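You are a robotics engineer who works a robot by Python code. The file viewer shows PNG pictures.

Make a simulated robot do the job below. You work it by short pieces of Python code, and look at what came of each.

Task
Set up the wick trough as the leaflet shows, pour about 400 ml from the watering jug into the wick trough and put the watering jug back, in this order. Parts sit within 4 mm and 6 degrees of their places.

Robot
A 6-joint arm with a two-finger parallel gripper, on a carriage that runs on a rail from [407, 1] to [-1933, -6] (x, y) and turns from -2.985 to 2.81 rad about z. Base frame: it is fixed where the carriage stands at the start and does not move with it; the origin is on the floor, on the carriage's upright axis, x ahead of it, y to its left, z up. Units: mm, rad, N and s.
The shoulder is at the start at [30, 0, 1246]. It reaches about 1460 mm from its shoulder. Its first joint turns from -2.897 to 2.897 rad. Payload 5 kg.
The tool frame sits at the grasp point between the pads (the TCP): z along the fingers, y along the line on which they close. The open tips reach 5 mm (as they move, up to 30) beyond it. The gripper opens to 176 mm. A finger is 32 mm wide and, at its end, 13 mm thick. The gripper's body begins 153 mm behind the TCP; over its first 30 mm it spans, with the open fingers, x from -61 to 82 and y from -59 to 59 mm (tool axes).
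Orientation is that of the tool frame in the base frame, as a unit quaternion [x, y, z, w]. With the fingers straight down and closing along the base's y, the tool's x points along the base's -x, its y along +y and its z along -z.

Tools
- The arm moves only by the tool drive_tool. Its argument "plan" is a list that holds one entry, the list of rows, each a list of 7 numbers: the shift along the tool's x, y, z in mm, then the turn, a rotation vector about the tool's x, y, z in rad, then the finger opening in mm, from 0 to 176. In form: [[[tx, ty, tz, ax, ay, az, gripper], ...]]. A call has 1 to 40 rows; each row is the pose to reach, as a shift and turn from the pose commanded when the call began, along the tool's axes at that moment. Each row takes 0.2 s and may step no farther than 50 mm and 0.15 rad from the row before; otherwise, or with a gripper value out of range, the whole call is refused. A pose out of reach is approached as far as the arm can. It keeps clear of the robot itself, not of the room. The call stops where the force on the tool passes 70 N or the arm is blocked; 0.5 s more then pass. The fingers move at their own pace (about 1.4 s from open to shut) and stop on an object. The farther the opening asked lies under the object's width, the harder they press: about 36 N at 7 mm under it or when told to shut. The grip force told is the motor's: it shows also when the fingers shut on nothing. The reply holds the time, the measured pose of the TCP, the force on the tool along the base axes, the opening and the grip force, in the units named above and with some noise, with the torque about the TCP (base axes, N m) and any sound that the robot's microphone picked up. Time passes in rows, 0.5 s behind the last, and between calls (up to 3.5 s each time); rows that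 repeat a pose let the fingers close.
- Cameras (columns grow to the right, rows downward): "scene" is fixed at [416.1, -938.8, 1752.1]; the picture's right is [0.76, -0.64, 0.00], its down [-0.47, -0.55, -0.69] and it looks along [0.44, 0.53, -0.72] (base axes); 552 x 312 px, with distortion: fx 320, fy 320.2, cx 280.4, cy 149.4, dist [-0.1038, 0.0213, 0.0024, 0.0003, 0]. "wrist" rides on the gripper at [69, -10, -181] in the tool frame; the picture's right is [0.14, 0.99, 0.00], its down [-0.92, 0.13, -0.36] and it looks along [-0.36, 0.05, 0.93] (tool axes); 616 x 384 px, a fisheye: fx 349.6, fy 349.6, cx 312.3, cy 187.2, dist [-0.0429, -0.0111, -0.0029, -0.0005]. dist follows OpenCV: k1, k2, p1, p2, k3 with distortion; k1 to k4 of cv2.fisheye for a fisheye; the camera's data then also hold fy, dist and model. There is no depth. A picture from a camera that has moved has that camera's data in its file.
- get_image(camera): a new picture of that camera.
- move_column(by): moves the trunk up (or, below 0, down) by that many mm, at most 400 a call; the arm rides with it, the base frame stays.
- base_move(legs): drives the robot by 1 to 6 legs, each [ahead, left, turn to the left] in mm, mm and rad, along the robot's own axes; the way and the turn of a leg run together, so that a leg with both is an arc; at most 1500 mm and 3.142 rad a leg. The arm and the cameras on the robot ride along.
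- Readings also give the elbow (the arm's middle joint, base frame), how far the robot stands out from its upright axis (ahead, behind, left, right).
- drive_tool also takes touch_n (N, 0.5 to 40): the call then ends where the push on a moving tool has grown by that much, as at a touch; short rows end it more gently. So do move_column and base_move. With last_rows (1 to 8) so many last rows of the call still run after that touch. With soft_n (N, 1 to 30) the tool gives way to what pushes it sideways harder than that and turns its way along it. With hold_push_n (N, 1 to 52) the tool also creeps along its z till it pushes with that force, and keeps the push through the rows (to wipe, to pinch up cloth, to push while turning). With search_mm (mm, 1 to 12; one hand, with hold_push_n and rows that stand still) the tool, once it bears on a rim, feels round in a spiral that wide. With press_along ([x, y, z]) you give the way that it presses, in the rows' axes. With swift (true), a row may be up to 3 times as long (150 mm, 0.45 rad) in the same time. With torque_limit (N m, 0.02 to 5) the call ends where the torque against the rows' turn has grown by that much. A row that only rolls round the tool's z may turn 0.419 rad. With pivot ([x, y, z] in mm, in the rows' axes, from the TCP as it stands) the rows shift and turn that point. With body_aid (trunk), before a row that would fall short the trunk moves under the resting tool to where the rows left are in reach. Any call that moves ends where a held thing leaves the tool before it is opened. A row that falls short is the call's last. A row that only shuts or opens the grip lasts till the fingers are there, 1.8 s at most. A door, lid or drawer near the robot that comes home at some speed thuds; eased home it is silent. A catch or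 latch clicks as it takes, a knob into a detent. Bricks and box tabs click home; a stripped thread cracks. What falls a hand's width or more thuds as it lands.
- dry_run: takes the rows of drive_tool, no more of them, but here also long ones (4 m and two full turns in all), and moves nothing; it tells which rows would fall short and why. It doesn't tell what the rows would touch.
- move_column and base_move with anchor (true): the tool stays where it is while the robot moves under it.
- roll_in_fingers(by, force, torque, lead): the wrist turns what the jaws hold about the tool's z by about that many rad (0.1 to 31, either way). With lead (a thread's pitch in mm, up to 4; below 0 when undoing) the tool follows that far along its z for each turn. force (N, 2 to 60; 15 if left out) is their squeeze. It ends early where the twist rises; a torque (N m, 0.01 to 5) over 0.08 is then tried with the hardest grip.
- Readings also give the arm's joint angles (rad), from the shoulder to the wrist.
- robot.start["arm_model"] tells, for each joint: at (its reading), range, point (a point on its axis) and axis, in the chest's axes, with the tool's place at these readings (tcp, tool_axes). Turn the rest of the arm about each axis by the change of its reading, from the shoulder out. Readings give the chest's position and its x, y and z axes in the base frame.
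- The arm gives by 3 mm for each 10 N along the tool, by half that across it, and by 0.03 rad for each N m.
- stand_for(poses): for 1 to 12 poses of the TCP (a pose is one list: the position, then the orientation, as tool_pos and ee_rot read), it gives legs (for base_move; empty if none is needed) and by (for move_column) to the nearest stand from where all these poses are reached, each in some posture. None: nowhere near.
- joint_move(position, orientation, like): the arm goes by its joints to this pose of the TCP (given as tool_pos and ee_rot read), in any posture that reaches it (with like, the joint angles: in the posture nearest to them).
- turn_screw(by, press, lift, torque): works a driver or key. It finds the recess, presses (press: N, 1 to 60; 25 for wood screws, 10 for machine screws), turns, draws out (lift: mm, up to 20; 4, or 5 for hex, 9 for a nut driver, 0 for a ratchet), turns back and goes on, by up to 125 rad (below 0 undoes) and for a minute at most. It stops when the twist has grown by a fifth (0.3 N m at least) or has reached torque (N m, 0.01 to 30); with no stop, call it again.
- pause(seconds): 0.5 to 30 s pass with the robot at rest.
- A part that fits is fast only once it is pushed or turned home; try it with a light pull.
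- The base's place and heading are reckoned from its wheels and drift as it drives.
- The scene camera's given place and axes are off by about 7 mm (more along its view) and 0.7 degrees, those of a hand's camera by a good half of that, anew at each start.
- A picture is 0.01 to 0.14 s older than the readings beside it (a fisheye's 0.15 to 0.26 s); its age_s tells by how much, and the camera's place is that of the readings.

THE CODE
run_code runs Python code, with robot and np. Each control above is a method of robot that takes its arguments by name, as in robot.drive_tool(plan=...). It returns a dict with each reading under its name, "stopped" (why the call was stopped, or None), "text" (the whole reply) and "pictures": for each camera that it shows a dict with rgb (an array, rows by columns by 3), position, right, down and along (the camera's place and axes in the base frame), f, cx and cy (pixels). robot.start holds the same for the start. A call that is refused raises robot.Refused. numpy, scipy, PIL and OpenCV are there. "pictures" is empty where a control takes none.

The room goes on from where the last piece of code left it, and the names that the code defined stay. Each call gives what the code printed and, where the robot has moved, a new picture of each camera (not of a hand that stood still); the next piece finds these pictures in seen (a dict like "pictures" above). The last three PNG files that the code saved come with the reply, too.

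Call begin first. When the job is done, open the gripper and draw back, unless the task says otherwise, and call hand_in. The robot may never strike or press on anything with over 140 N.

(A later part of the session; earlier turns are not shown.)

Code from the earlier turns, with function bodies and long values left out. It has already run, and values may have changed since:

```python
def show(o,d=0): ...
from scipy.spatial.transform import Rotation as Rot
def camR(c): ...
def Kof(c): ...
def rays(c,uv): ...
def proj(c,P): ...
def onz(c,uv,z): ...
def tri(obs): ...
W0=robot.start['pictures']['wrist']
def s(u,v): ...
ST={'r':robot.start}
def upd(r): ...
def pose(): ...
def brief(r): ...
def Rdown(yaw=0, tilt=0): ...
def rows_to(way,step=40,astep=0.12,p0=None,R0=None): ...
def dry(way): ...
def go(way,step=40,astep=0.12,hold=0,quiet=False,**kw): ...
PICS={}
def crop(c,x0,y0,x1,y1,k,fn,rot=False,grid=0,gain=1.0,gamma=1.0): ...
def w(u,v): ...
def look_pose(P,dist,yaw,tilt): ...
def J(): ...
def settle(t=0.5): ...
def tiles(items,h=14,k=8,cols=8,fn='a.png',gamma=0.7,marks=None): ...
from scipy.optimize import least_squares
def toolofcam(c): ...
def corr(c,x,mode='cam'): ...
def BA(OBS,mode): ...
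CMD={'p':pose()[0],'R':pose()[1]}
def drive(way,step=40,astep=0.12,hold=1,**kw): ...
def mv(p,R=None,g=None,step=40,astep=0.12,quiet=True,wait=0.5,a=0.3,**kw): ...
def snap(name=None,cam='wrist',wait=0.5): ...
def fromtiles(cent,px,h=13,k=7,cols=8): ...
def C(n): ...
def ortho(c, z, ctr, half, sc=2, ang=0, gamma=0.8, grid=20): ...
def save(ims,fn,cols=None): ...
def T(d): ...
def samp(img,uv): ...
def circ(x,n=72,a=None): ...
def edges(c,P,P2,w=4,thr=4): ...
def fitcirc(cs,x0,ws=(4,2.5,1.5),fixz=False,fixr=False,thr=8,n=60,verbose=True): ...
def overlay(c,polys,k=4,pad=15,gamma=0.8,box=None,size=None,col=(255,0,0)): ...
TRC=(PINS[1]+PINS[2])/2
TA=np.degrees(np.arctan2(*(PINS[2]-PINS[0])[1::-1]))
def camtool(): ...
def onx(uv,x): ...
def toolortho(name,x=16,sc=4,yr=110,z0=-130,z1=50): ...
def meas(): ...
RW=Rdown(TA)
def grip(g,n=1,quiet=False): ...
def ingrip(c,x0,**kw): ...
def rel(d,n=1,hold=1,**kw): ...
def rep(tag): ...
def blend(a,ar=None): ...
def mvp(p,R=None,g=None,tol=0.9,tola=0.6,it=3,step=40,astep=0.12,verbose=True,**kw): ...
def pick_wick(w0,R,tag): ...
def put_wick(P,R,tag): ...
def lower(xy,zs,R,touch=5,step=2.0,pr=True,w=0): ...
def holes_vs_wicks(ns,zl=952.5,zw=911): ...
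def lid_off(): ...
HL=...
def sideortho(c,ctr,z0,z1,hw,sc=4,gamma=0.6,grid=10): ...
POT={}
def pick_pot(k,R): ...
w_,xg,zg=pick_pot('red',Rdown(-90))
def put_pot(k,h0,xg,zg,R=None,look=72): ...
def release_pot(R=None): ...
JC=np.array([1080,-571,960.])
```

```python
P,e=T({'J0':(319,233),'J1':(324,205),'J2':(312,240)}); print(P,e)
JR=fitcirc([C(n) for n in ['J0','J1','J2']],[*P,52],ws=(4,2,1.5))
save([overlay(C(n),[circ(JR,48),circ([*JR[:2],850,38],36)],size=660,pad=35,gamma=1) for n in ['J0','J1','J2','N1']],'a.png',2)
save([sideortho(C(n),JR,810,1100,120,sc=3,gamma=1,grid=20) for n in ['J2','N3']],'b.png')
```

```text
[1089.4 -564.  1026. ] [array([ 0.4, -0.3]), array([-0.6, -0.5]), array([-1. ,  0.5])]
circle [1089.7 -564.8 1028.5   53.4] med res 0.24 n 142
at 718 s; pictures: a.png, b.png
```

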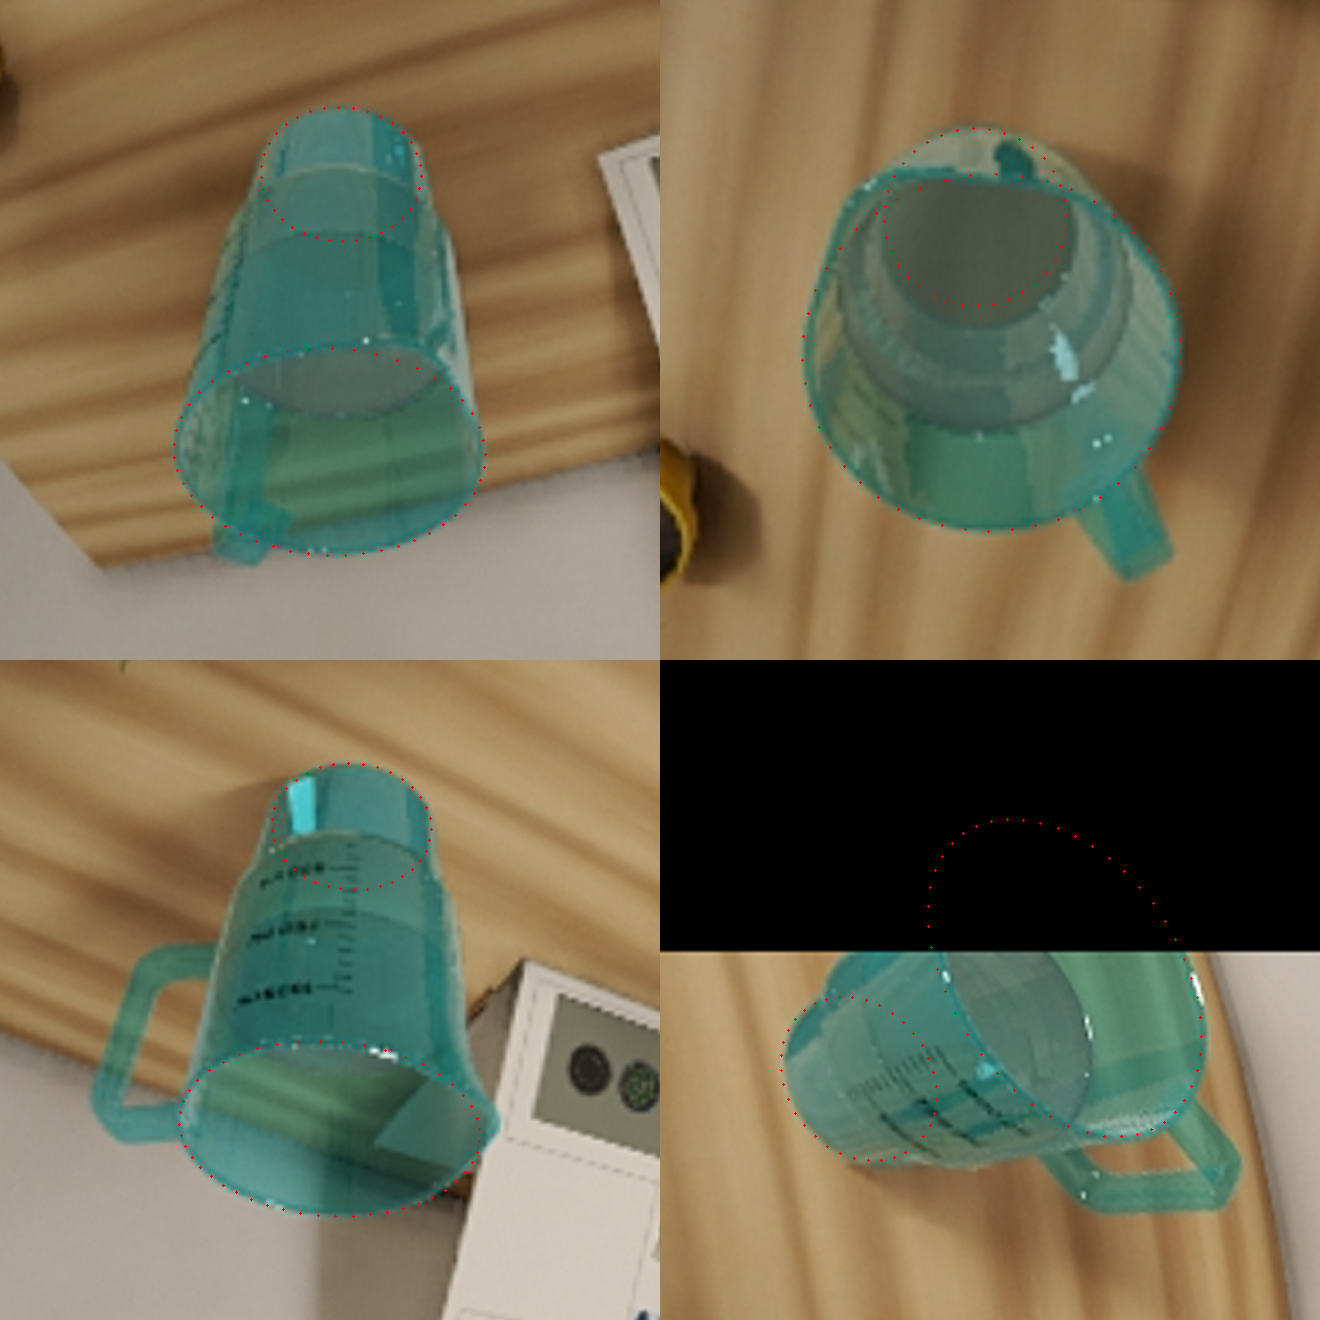

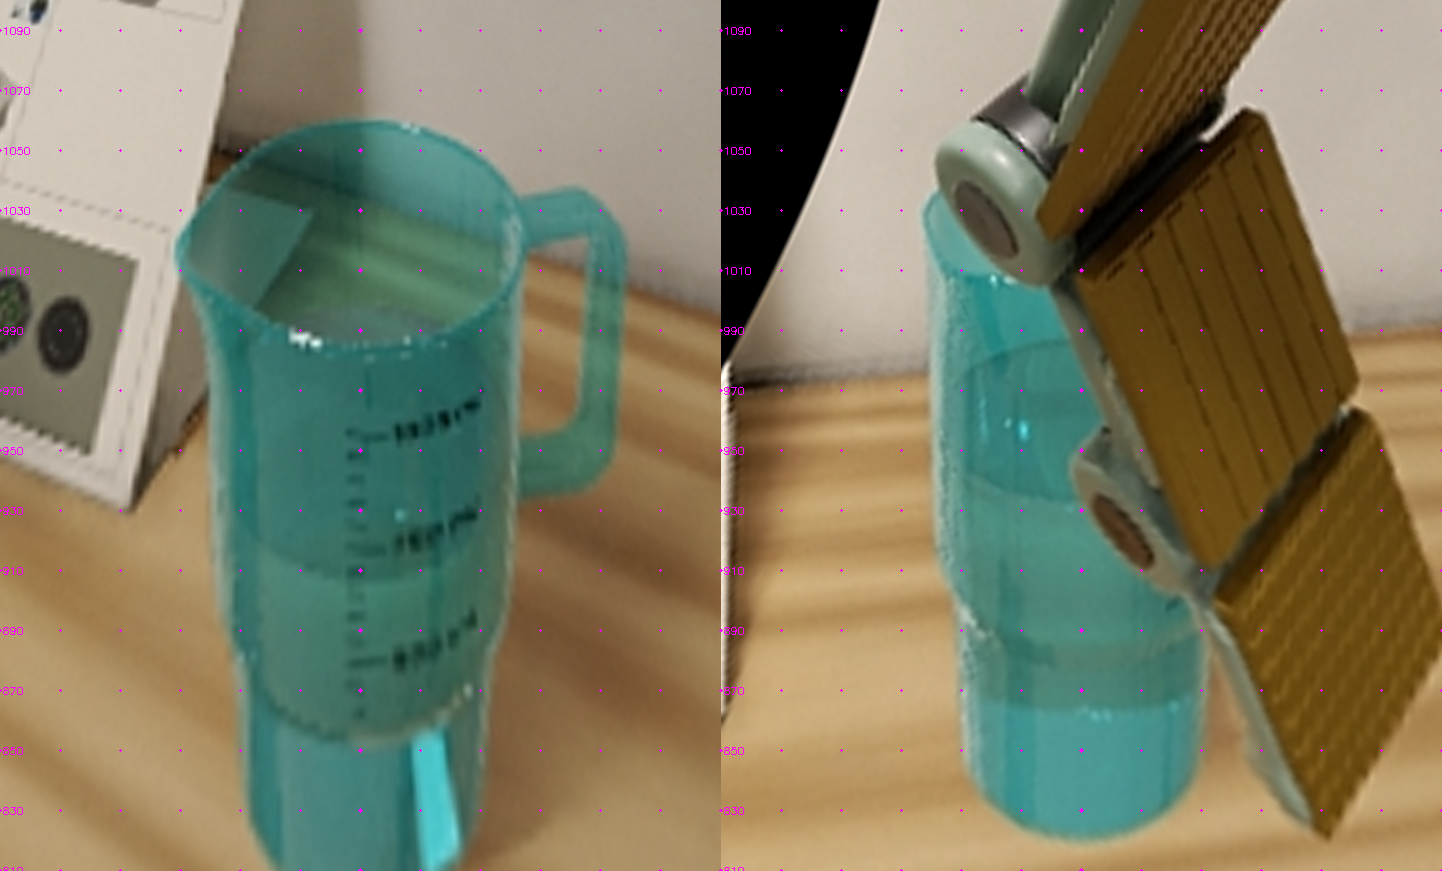

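```python
mv((920,-680,1120),Rdown(-40),104); mv((*POT['yel'][:2],1090),Rdown(-90),104)
w_,xg,zg=pick_pot('yel',Rdown(-90)); print(zg)
mv((*w_,1110),step=25); mv((860,-500,1120),RW,step=30)
r=put_pot('yel',HL[1],xg,zg)
```

```text
at [ 922.8 -678.9 1117.7] err [ 2.8  1.1 -2.3] [-0.  -0.1  0. ] J [0.824, 0.735, 0.0, 1.161, 0.0, 1.244, -0.122]
  mvp [ 962.8 -703.3 1030. ] err [-0.5  0.3  0.1] [-0.01, 0.15, 0.03] its 2
circle [ 962.5 -702.8  913.    27. ] med res 0.16 n 53
  mvp [ 962.6 -703.1  928. ] err [ 0.3 -0.6 -1.4] [-0.01, 0.16, -0.01] its 2
circle [-0.4 -0.8 15.  27.5] med res 0.19 n 51
t 736.1 pos [963.4, -702.1, 926.9] q [0.707, 0.707, -0.001, -0.001] F [-0.2, -0.2, 0.2] T [-0.02, -0.01, -0.01] open 58.6 g 21.3 stop None
   > mean force: [0.3, 0.1, 0.04]
circle [ 0.4  0.2 15.  26.9] med res 0.22 n 46
t 740.6 pos [964.3, -703.1, 955.1] q [0.707, 0.707, -0.001, 0.0] F [0.4, 0.4, -0.3] T [0.0, 0.02, 0.01] open 58.6 g 21.2 stop None
   > mean force: [0.31, -0.1, -1.06]
926.6758348472509
  at [ 961.8 -700.  1110.6] err [-0.8  3.1  0.6] [-0.1  0.   0. ] J [0.808, 0.82, 0.0, 1.0, -0.002, 1.323, 0.764]
  at [ 858.1 -502.3 1117.1] err [-1.9 -2.3 -2.9] [ 0.3 -0.4  0.2] J [0.728, 0.478, 0.0, 1.655, 0.007, 1.009, 0.152]
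  at [ 887.3 -264.4 1112.8] err [1.5 0.8 2.8] [-0.  -0.1  0. ] J [0.419, 0.339, 0.0, 1.904, -0.002, 0.897, 0.468]
  mvp [ 885.8 -265.2 1085. ] err [0.8 1.3 1.2] [-0.08, 0.0, 0.02] its 1
circle [ 840.6 -208.   954.    25.5] med res 0.09 n 62
circle [ 0.5  0.1 15.  26.8] med res 0.26 n 45
  mvp [ 840.5 -208.9 1037.7] err [-0.4 -0.6  0.5] [-0.08, 0.01, 0.06] its 2
  z 1026.6758348472508 pos [ 840.7 -209.7 1027.4] F [-0.29, -0.19, -1.01] T [-0.01, 0.01, 0.02] stop False
  z 1016.6758348472508 pos [ 840.8 -209.5 1016.9] F [0.12, 0.04, -0.82] T [0.0, 0.0, 0.02] stop False
  z 1006.6758348472508 pos [ 841.1 -208.6 1007.7] F [-0.11, 0.14, -1.09] T [0.02, 0.01, -0.05] stop False
  z 998.6758348472508 pos [ 839.4 -208.7  998.1] F [-0.15, -0.14, -0.89] T [0.01, 0.0, 0.0] stop False
  z 992.6758348472508 pos [ 839.7 -209.7  991.9] F [0.02, -0.01, -0.53] T [-0.01, -0.05, 0.01] stop False
  z 987.6758348472508 pos [ 840.3 -208.4  989.3] F [0.22, 0.1, -0.88] T [0.02, -0.03, -0.02] stop False
t 772.6 pos [840.7, -207.8, 986.8] q [0.427, 0.904, 0.0, 0.0] F [0.0, -0.6, 0.3] T [-0.01, 0.02, 0.0] open 58.1 g 21.3 stop stopped in row 3: the force on the tool changed by as much as was asked; the commanded pose now lies on the row's line, as far along as the tool got
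   > joints allow a turn about the tool's z of: [2.443, -3.491]
   > stopped in row 3: the force on the tool changed by as much as was asked; the commanded pose now lies on the row's line, as far along as the tool got
  z 982.6758348472508 pos [ 840.1 -208.3  987.2] F [0.02, 0.03, 0.1] T [-0.01, 0.02, -0.01] stop True
sunk 43.87583484725087
at 775 s; pictures: scene, wrist, a.png
```

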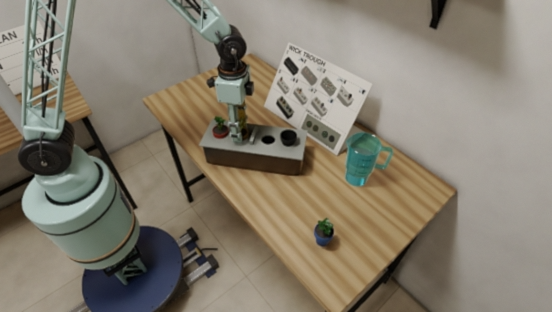

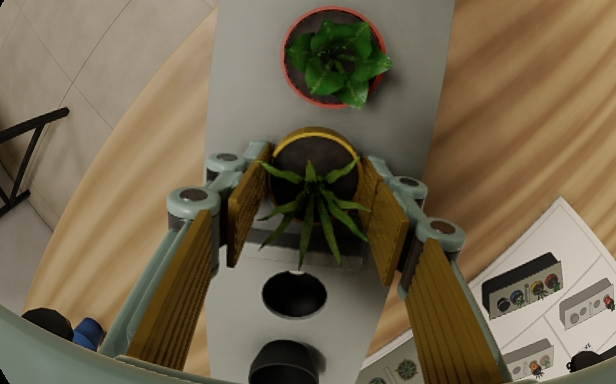

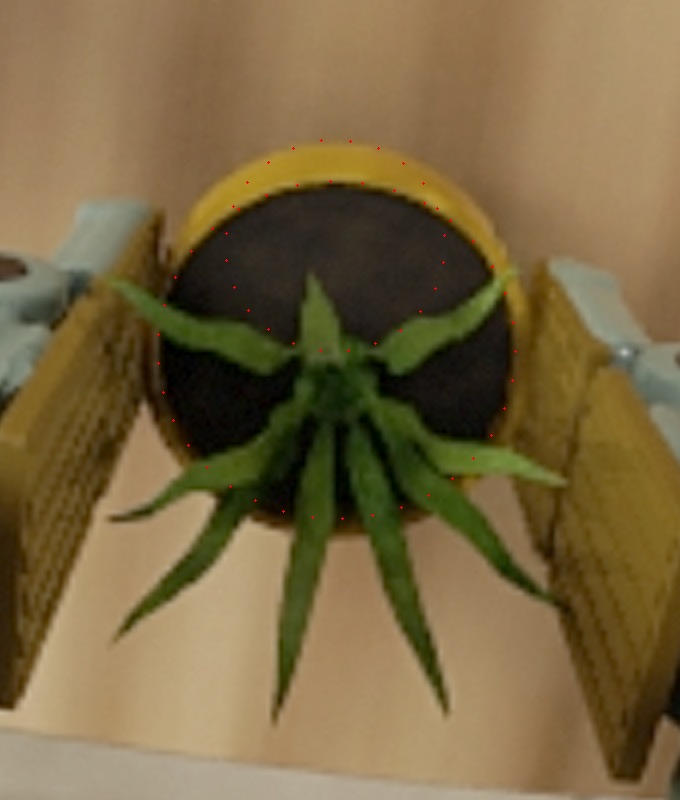

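```python
release_pot(); snap('yel6')
mv((*POT['blue'][:2],1100),Rdown(-70),104)
w_,xg,zg=pick_pot('blue',Rdown(-70)); print(zg)
mv((*w_,1115),step=25)
r=put_pot('blue',HL[2],xg,zg)
```

```text
at [ 820.4 -660.2 1099.7] err [ 1.2  2.5 -0.3] [ 0.4 -0.2 -0. ] J [0.899, 0.616, 0.0, 1.436, 0.007, 1.093, 0.326]
  mvp [ 819.2 -662.7 1030. ] err [-0.2  0.3  0.6] [0.39, -0.16, -0.09] its 2
circle [ 820.  -663.4  913.    28.5] med res 0.3 n 55
  at [ 821.3 -663.   948.1] err [ 1.7  0.1 -1.9] [-0.1  0.1 -0.2] J [0.897, 0.733, 0.0, 1.559, -0.003, 0.852, 0.333]
  mvp [ 819.6 -663.1  928. ] err [-0.5 -0.3 -0.7] [-0.01, 0.26, -0.2] its 2
circle [-0.6  0.6 15.  28.6] med res 0.35 n 36
t 797.0 pos [819.4, -663.4, 927.9] q [0.574, 0.819, -0.001, -0.001] F [-0.1, 0.5, -1.1] T [-0.06, 0.03, 0.0] open 58.6 g 20.8 stop None
   > mean force: [-0.22, -0.13, -0.19]
circle [-0.1  0.  15.  27.9] med res 0.21 n 32
t 801.3 pos [819.7, -662.1, 954.2] q [0.574, 0.819, 0.0, -0.001] F [0.4, 0.9, -0.2] T [0.02, 0.03, 0.02] open 58.6 g 20.5 stop None
   > mean force: [-0.15, -0.19, -0.87]
927.3952809987967
  at [ 950.2 -346.4 1108.2] err [-1.9 -0.1 -1.8] [ 0.2 -0.2  0.3] J [0.489, 0.466, 0.0, 1.698, 0.003, 0.976, 0.391]
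  mvp [ 952.1 -346.3 1085. ] err [-0.5  0.  -0.1] [0.13, -0.14, 0.28] its 1
circle [ 906.4 -289.2  954.    25.6] med res 0.09 n 62
circle [-0.4 -0.4 15.  28.2] med res 0.34 n 43
  mvp [ 906.1 -289.6 1038.4] err [ 0.8  1.2 -0.5] [0.04, -0.22, -0.12] its 3
  z 1027.3952809987968 pos [ 906.  -288.6 1027. ] F [-0.27, 0.17, -0.9] T [-0.01, -0.02, 0.02] stop False
  z 1017.3952809987968 pos [ 904.2 -288.9 1017.8] F [0.03, 0.04, -1.02] T [-0.02, -0.01, 0.02] stop False
  z 1007.3952809987968 pos [ 907.1 -289.7 1007. ] F [0.22, 0.28, -0.91] T [-0.01, 0.0, -0.01] stop False
  z 999.3952809987968 pos [ 906.6 -290.3 1000.3] F [-0.21, -0.3, -0.83] T [0.01, 0.01, 0.0] stop False
  z 993.3952809987968 pos [ 905.2 -288.4  992.4] F [0.67, -0.99, -0.77] T [-0.03, -0.03, -0.01] stop False
  z 988.3952809987968 pos [ 906.7 -289.   989.5] F [-0.08, 0.2, -0.62] T [-0.01, -0.01, -0.01] stop False
t 832.4 pos [906.8, -287.8, 988.7] q [0.424, 0.906, -0.002, 0.0] F [-0.1, -0.1, -0.2] T [0.03, 0.01, -0.02] open 58.6 g 20.9 stop stopped in row 3: the force on the tool changed by as much as was asked; the commanded pose now lies on the row's line, as far along as the tool got
   > joints allow a turn about the tool's z of: [2.443, -3.316]
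   > stopped in row 3: the force on the tool changed by as much as was asked; the commanded pose now lies on the row's line, as far along as the tool got
  z 983.3952809987968 pos [ 906.8 -289.   989. ] F [0.19, 0.21, 0.12] T [0.03, 0.04, 0.0] stop True
sunk 42.69528099879676
at 834 s; pictures: scene, wrist, a.png
```

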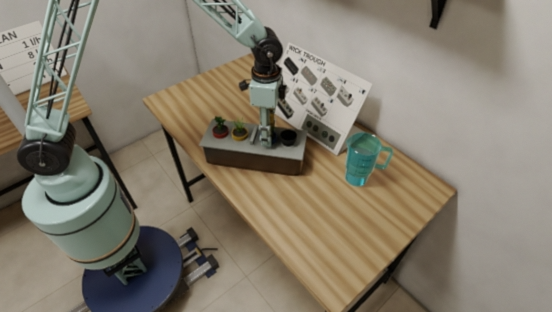

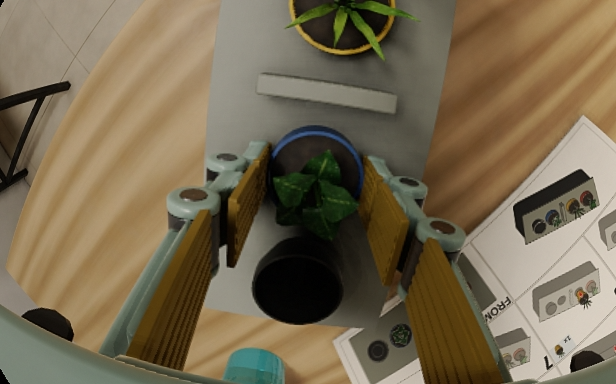

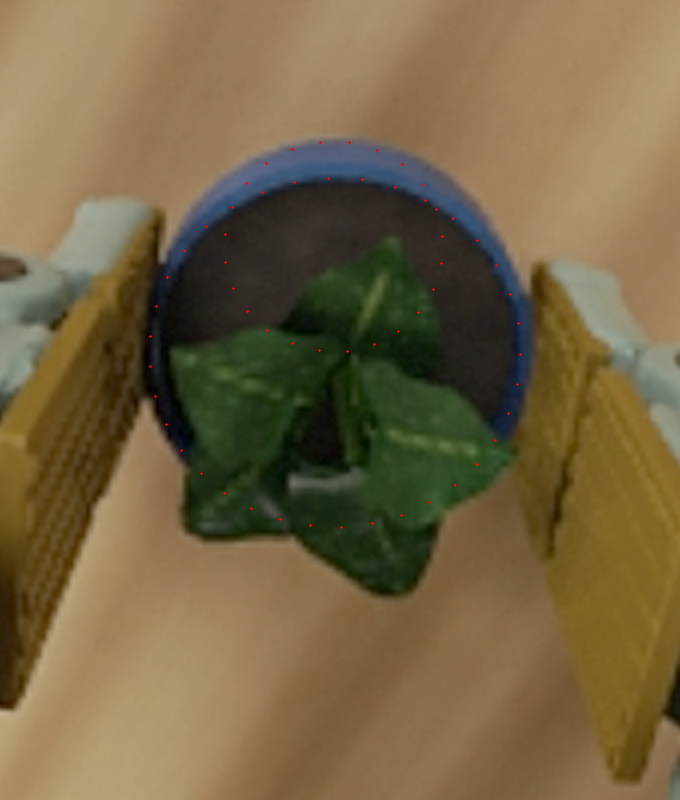

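```python
release_pot(); snap('blue6')
for i,(y,t,d,P) in enumerate([(39.4,-15,380,(*TRC[:2],970)),(-50.6,-10,330,(930,-320,980)),(39.4,30,400,(*TRC[:2],970))]):
    p,R=look_pose(P,d,y,t); print(p); mv(p,R,176); J(); snap('Q%d'%i)
FU=fitcirc([C(n) for n in ['Q0','Q1','Q2','blue6']],[952.2,-345.6,990,29.5],ws=(2,1.5))
crop(PICS['Q2'],130,90,500,290,4,'a.png',rot=True)
save([ortho(C('Q0'),973,TRC,(90,200),3,TA+90)],'b.png',1)
```

```text
at [ 906.8 -290.6 1027.6] err [ 0.  -2.8 -2.4] [ 0.   0.  -0.2] J [0.443, 0.456, 0.0, 1.92, 0.0, 0.766, 0.447]
  at [ 905.6 -288.9 1132.1] err [-1.2 -1.1  2.1] [ 0.   0.  -0.2] J [0.442, 0.36, 0.0, 1.822, 0.0, 0.96, 0.449]
[ 863.9 -268.  1154.7]
  at [ 866.2 -269.1 1155.6] err [ 2.3 -1.1  0.9] [-0.  -0.  -0.4] J [0.325, 0.347, 0.0, 1.813, -0.244, 1.134, -0.883]
J [0.325, 0.347, 0.0, 1.813, -0.244, 1.134, -0.883] elbow [540.3, -81.4, 1700.1] chest [256.6, 1.8, 1106.1]
[ 908.1 -304.1 1113.3]
  at [ 908.3 -301.7 1112.1] err [ 0.2  2.4 -1.2] [-0.1  0.2 -0. ] J [0.49, 0.461, 0.0, 1.705, 0.073, 1.141, 0.36]
J [0.49, 0.461, 0.0, 1.705, 0.073, 1.141, 0.36] elbow [581.3, -151.7, 1668.0] chest [256.7, 1.9, 1106.1]
[ 756.1 -357.8 1099.3]
  at [ 754.  -356.5 1099.7] err [-2.1  1.3  0.4] [ 0.1 -0.3 -0.1] J [0.946, 0.295, 0.0, 2.136, 0.709, 0.88, -2.136]
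J [0.946, 0.295, 0.0, 2.136, 0.709, 0.88, -2.136] elbow [423.6, -190.3, 1713.2] chest [256.6, 1.9, 1106.1]
circle [ 952.4 -346.2  989.8   29.2] med res 0.51 n 189
at 855 s; pictures: scene, wrist, a.png, b.png
```

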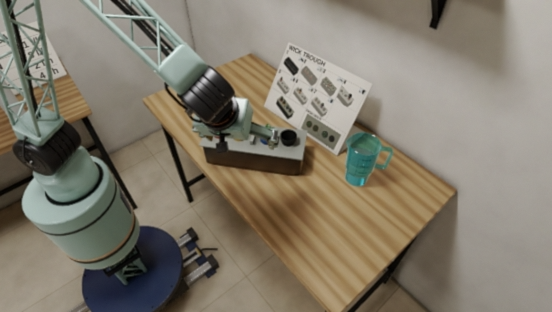

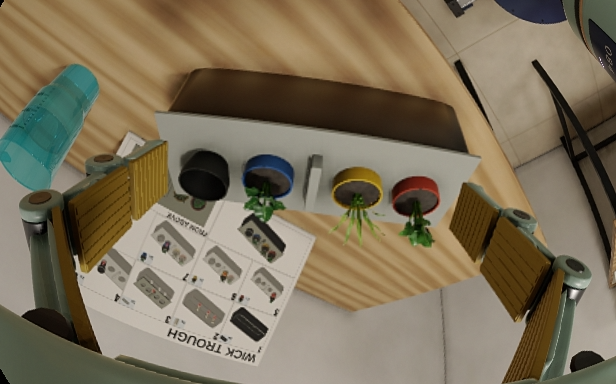

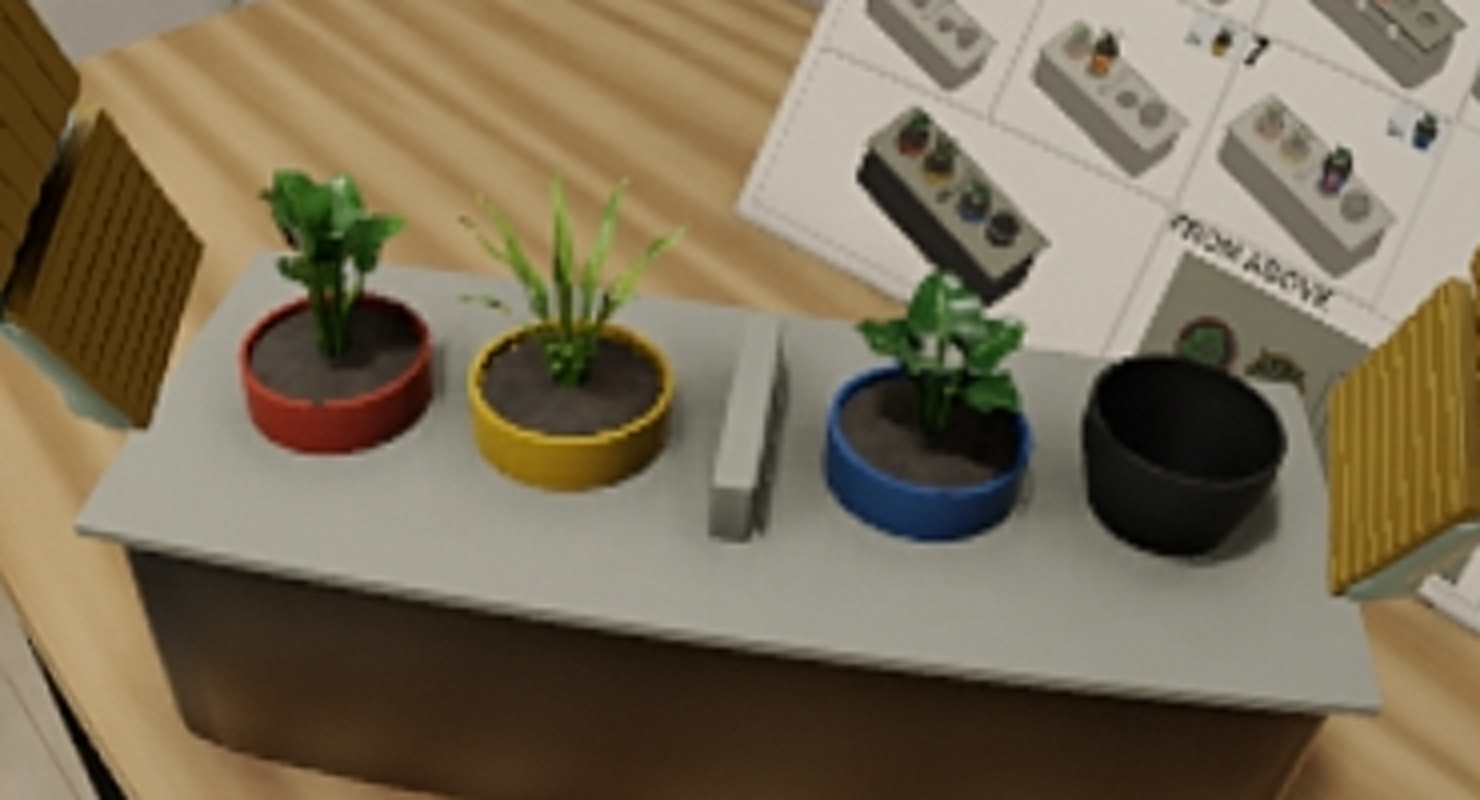

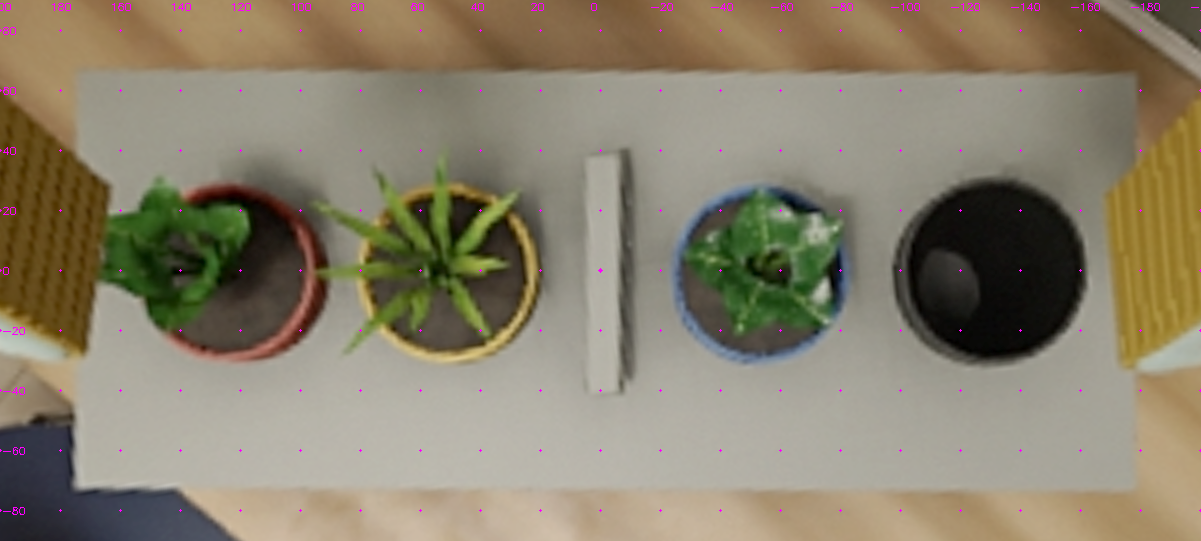

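```python
def dirv(a): return np.array([np.cos(np.radians(a)),np.sin(np.radians(a)),0])
# spout / handle direction from the top view
cJ=C('J1')
save([ortho(C(n),1028,JR,110,3,0,gamma=1) for n in ['J1','J2']],'a.png')
def Rside(psi,pitch): return Rdown(psi+180,-(90-pitch))
RJ=Rside(40,15)
pre=np.array([*JR[:2],975])-190*dirv(40)
pgj=np.array([*JR[:2],925])-8*dirv(40)
def tiltR(th,d=130): return Rot.from_rotvec(np.radians(th)*np.cross([0,0,1],dirv(d)))
r=robot.stand_for(poses=[[*pre,*RJ.as_quat()],[*pgj,*RJ.as_quat()],[1024,-432,1030,*(tiltR(80)*RJ).as_quat()]]);print(r['text'])
print(pre,RJ.as_quat()); J()
dry([((850,-600,1130),Rdown(39.4,30),150),((850,-600,1130),Rdown(39.4,0),150),((850,-600,1130),Rdown(-50,0),150),((850,-600,1130),Rdown(-140,0),150),((900,-650,1080),Rdown(-140,-40),150),(pre,RJ,150),(pgj,RJ,150),(pgj+[0,0,80],RJ,150),((1024,-432,1030),tiltR(45)*RJ,150),((1024,-432,1030),tiltR(85)*RJ,150)])
```

```text
legs: [[145.7, 0.3, 0.0]]
by: 0.0
[ 944.1 -687.   975. ] [-0.7 -0.3 -0.6  0.2]
J [0.946, 0.295, 0.0, 2.136, 0.709, 0.88, -2.136] elbow [423.6, -190.3, 1713.2] chest [256.7, 1.9, 1106.1]
every row is in reach
at 855 s; pictures: scene, wrist, a.png
```

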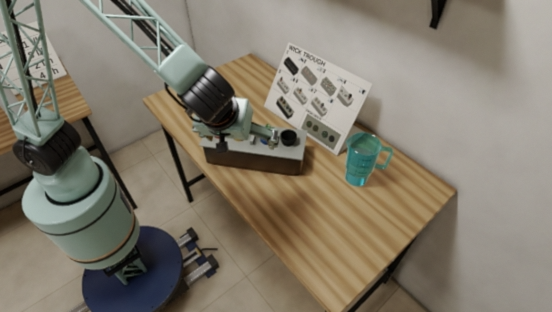

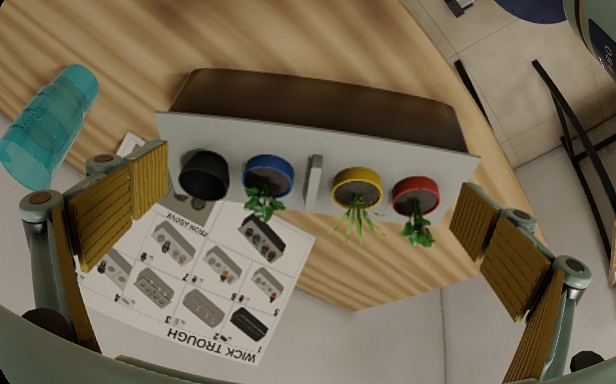

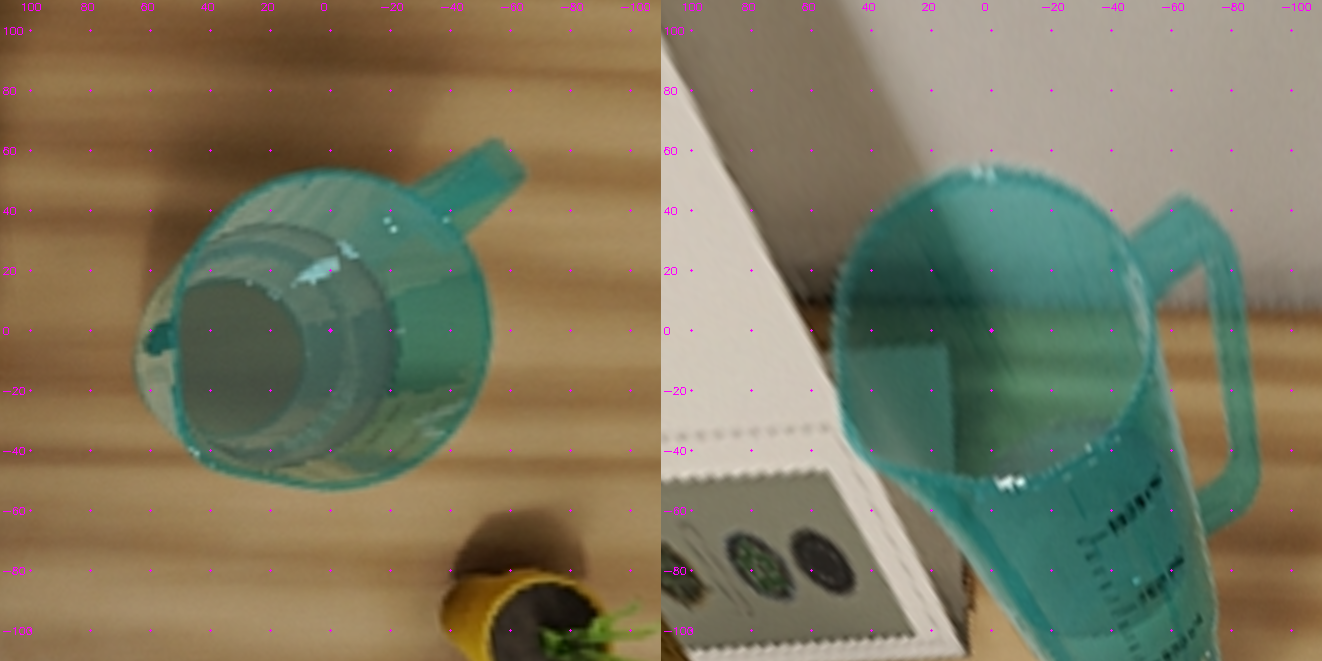

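```python
AM=robot.start['arm_model']
def fk(q,full=False):
    Rr=np.eye(3);tt=np.zeros(3);pts=[]
    for i in range(7):
        ax=np.array(AM['axis'][i]);pt=np.array(AM['point'][i])
        pts.append(Rr@pt+tt)
        if np.linalg.norm(ax)<0.5: continue
        Ri=Rot.from_rotvec(ax/np.linalg.norm(ax)*(q[i]-AM['at'][i])).as_matrix()
        tt=Rr@(pt-Ri@pt)+tt;Rr=Rr@Ri
    ch=np.array(ST['r']['chest position']);CA=np.array(ST['r']['chest axes']).T
    p=ch+CA@(Rr@np.array(AM['tcp'])+tt);R=CA@Rr@np.array(AM['tool_axes']).T
    if full: return p,Rot.from_matrix(R),[ch+CA@x for x in pts]
    return p,Rot.from_matrix(R)
def ik(p,R,q0):
    idx=[0,1,3,4,5,6]
    def f(x):
        q=np.zeros(7);q[idx]=x;pp,RR=fk(q);return np.r_[pp-p,300*(RR*R.inv()).as_rotvec()]
    o=least_squares(f,np.array(q0)[idx]);q=np.zeros(7);q[idx]=o.x;return q,np.linalg.norm(o.fun)
def trace(way,q=None,n=6):
    q=np.array(ST['r']['joint angles']) if q is None else q; pp,Rp=fk(q)
    for w_ in way:
        p,R=np.array(w_[0],float),w_[1]; rv=(Rp.inv()*R).as_rotvec()
        for i in range(1,n+1): q,e=ik(pp+(p-pp)*i/n,Rp*Rot.from_rotvec(rv*i/n),q)
        pts=fk(q,True)[2]; print(np.round(q,2).tolist(),'e',round(e,1),'elbow',pts[3],'wrist',pts[5]); pp,Rp=p,R
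    return q
print(fk(ST['r']['joint angles'])[0],pose()[0])
RJ=Rside(42,15)
pre=np.array([*JR[:2],975])-190*dirv(42); pgj=np.array([*JR[:2],925])-8*dirv(42)
q=trace([((850,-600,1130),Rdown(39.4,0)),((850,-600,1130),Rdown(-50,0)),((850,-600,1130),Rdown(-138,0)),((900,-650,1080),Rdown(-138,-40)),(pre,RJ),(pgj,RJ),(pgj+[0,0,80],RJ),((1024,-432,1030),tiltR(45,132)*RJ),((1024,-432,1030),tiltR(85,132)*RJ)])
```

```text
[ 753.2 -355.7 1099.5] [ 754.  -356.4 1099.7]
[0.82, 0.56, 0.0, 1.47, -0.0, 1.11, -1.51] e 0.0 elbow [ 548.6 -277.9 1632.4] wrist [ 850. -600. 1463.]
[0.82, 0.56, 0.0, 1.47, -0.0, 1.11, 0.05] e 0.0 elbow [ 548.6 -277.9 1632.5] wrist [ 850. -600. 1463.]
[0.82, 0.56, 0.0, 1.47, -0.0, 1.11, 1.59] e 0.0 elbow [ 548.6 -277.9 1632.4] wrist [ 850. -600. 1463.]
[1.06, 0.78, 0.0, 1.33, 0.71, 1.29, 1.06] e 0.0 elbow [ 529.  -422.1 1536.7] wrist [ 740.9 -793.2 1335.1]
[1.14, 1.15, 0.0, 1.11, 1.18, 1.62, 0.83] e 0.0 elbow [ 544.9 -553.3 1327.5] wrist [ 709.4 -907.2 1061.2]
[0.96, 1.16, 0.0, 1.24, 1.31, 1.46, 0.75] e 0.0 elbow [ 641.  -498.  1326.1] wrist [ 844.7 -785.4 1011.2]
[0.96, 1.07, 0.0, 1.26, 1.3, 1.48, 0.82] e 0.0 elbow [ 628.3 -480.1 1379.7] wrist [ 844.7 -785.4 1091.2]
[0.93, 0.85, 0.0, 1.85, 1.59, 1.36, -0.36] e 0.0 elbow [ 600.3 -411.9 1498.9] wrist [ 744.2 -601.9 1091. ]
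[0.93, 0.91, 0.0, 1.91, 1.73, 1.49, -1.17] e 0.0 elbow [ 611.9 -429.8 1469.1] wrist [ 727.5 -583.4 1037.5]
at 855 s; pictures: none, as the robot has not moved
```

```python
print('wall foot',onz(W0,[(95,30),(92,100),(93,200)],0), onz(C('N0'),[(165,230),(248,298)],0))
assert onz(W0,[(92,100)],0)[0][1]<-1150
mv((850,-600,1130),Rdown(39.4,0),150,astep=0.1)
mv((850,-600,1130),Rdown(-50,0)); mv((850,-600,1130),Rdown(-138,0))
mv((900,-650,1080),Rdown(-138,-40),astep=0.1)
mv(pre+20*dirv(42),RJ,astep=0.08); J()
c=snap('JS0')
save([sideortho(C('JS0'),JR,810,1070,110,sc=4,gamma=1,grid=10)],'a.png')
```

```text
wall foot [[  239.9 -1595.1     0. ]
 [  587.2 -1583.1     0. ]
 [ 1120.6 -1610.4     0. ]] [[  811.9 -1605.      0. ]
 [ 1325.  -1588.      0. ]]
  at [ 849.3 -600.  1127.6] err [-0.7  0.  -2.4] [0.2 0.2 0.1] J [0.824, 0.56, 0.0, 1.48, 0.0, 1.105, -1.508]
  at [ 850.7 -602.4 1129.2] err [ 0.7 -2.4 -0.8] [0.1 0.3 0.1] J [0.824, 0.562, 0.0, 1.471, 0.0, 1.112, 1.587]
  at [ 898.4 -648.5 1081.4] err [-1.6  1.5  1.4] [-0.1 -0.1 -0.2] J [1.056, 0.771, 0.0, 1.344, 0.714, 1.283, 1.058]
J [1.121, 1.143, 0.0, 1.14, 1.19, 1.6, 0.817] elbow [554.1, -548.3, 1333.3] chest [256.7, 1.8, 1106.1]
at 870 s; pictures: scene, wrist, a.png
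```

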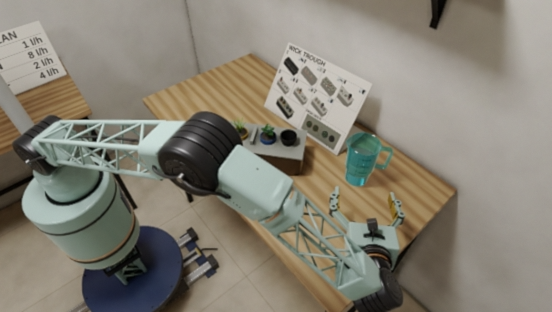

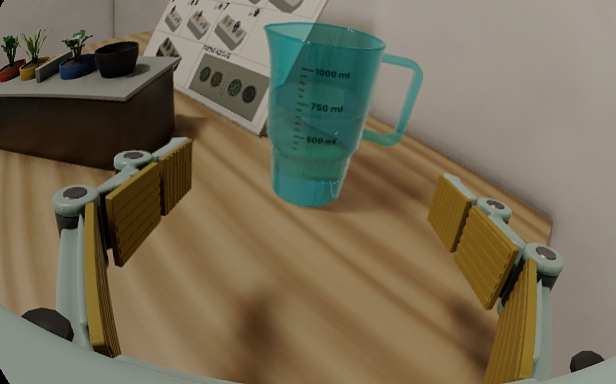

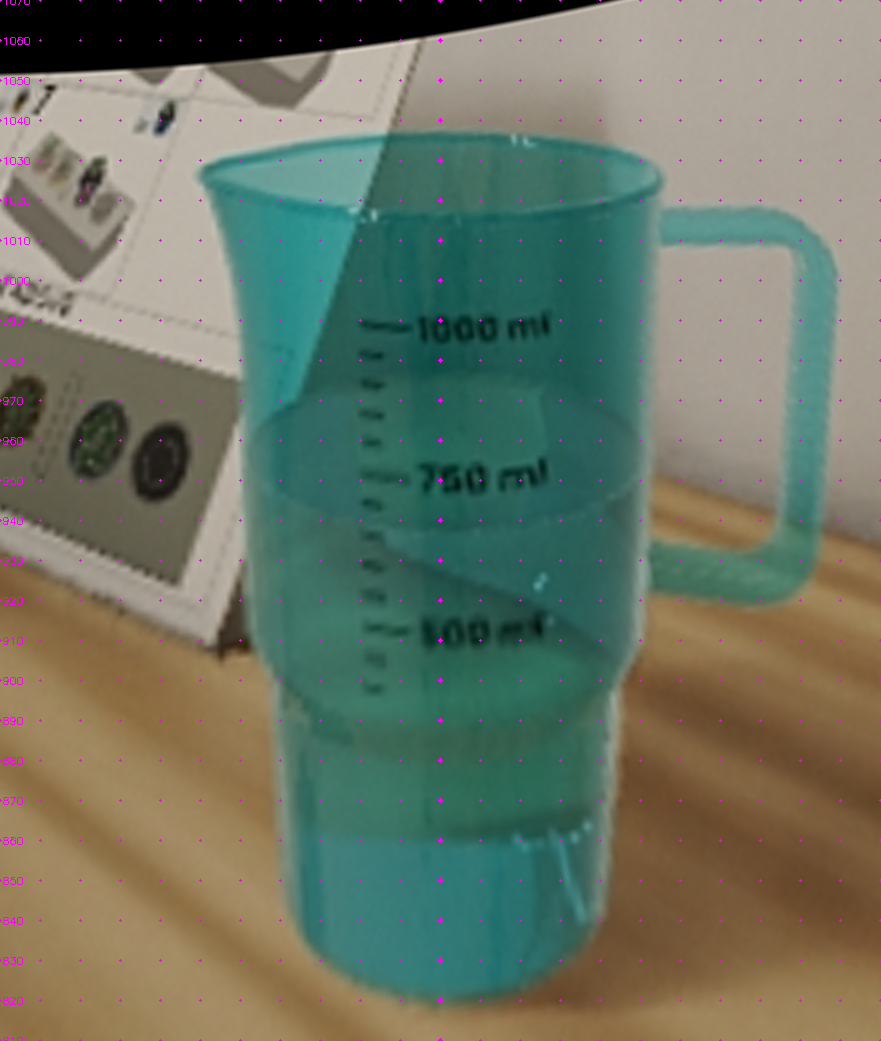

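```python
RJ=Rside(42,3)
q=trace([(np.array([*JR[:2],956])-130*dirv(42),RJ),(np.array([*JR[:2],956])-10*dirv(42),RJ)])
mvp(np.array([*JR[:2],960])-120*dirv(42),RJ,150,step=15,astep=0.05,it=2); J()
c=snap('JS1')
JR2=fitcirc([C(n) for n in ['J0','J1','J2','JS0']],JR,ws=(2,1.5))
save([sideortho(C('JS1'),JR,840,1050,110,sc=5,gamma=1,grid=10)],'a.png')
```

```text
[1.09, 1.23, 0.0, 1.13, 1.35, 1.71, 0.75] e 0.0 elbow [ 578.2 -554.3 1277.9] wrist [ 745.9 -874.3  973.5]
[0.97, 1.2, 0.0, 1.22, 1.44, 1.62, 0.71] e 0.0 elbow [ 639.9 -510.6 1297.2] wrist [ 835.1 -794.   973.5]
  mvp [1000.5 -645.1  960. ] err [ 0.9 -0.6  0.6] [-0.05, -0.03, 0.18] its 2
J [1.082, 1.225, 0.0, 1.145, 1.358, 1.7, 0.75] elbow [581.5, -551.3, 1285.6] chest [256.6, 1.9, 1106.1]
circle [1089.8 -564.9 1028.4   53.4] med res 0.23 n 198
at 874 s; pictures: scene, wrist, a.png
```

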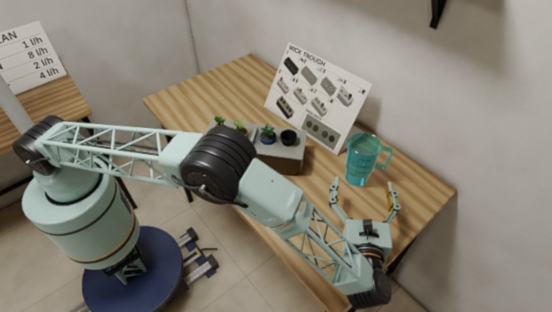

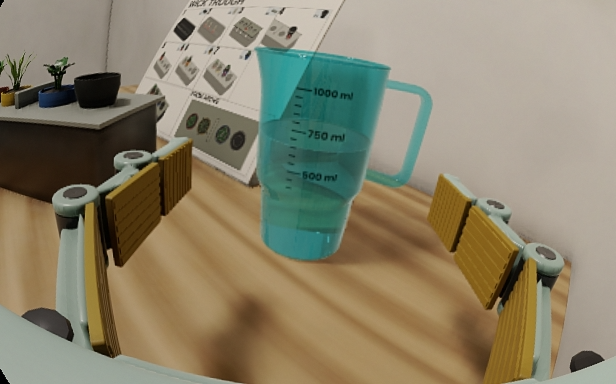

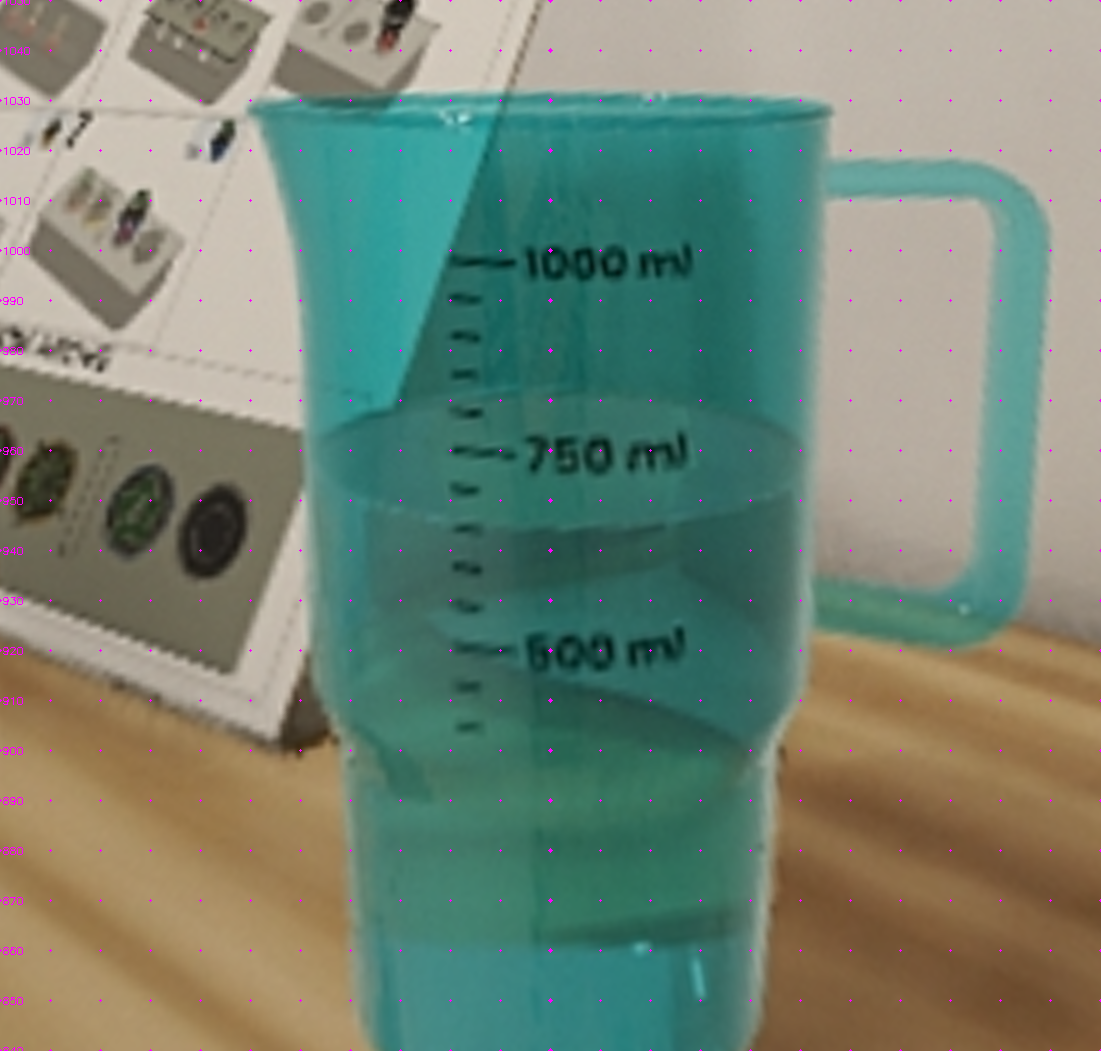

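```python
JC=np.array([*JR[:2],953.])+2.2*dirv(-48)
tare=[settle(10)['mean force'] for i in range(2)]; print(tare)
mvp(JC-75*dirv(42),RJ,118,step=10,it=2)
snap('JS2')
for d in (55,42): mvp(JC-d*dirv(42),RJ,118,step=5,it=2,tol=1.3,touch_n=3)
c=snap('JS3')
crop(c,150,10,500,300,4,'a.png')
```

```text
[[0.07, -0.04, -0.06], [0.03, 0.06, 0.03]]
  mvp [1035.4 -616.7  953. ] err [ 0.4 -0.8  1.5] [-0.06, 0.1, 0.19] its 2
  mvp [1050.3 -603.3  953. ] err [-0.2 -0.5 -0.5] [-0.06, 0.01, -0.32] its 2
  mvp [1059.9 -594.6  953. ] err [ 1.   0.3 -0.1] [-0.08, 0.1, 0.19] its 2
at 904 s; pictures: scene, wrist, a.png
```

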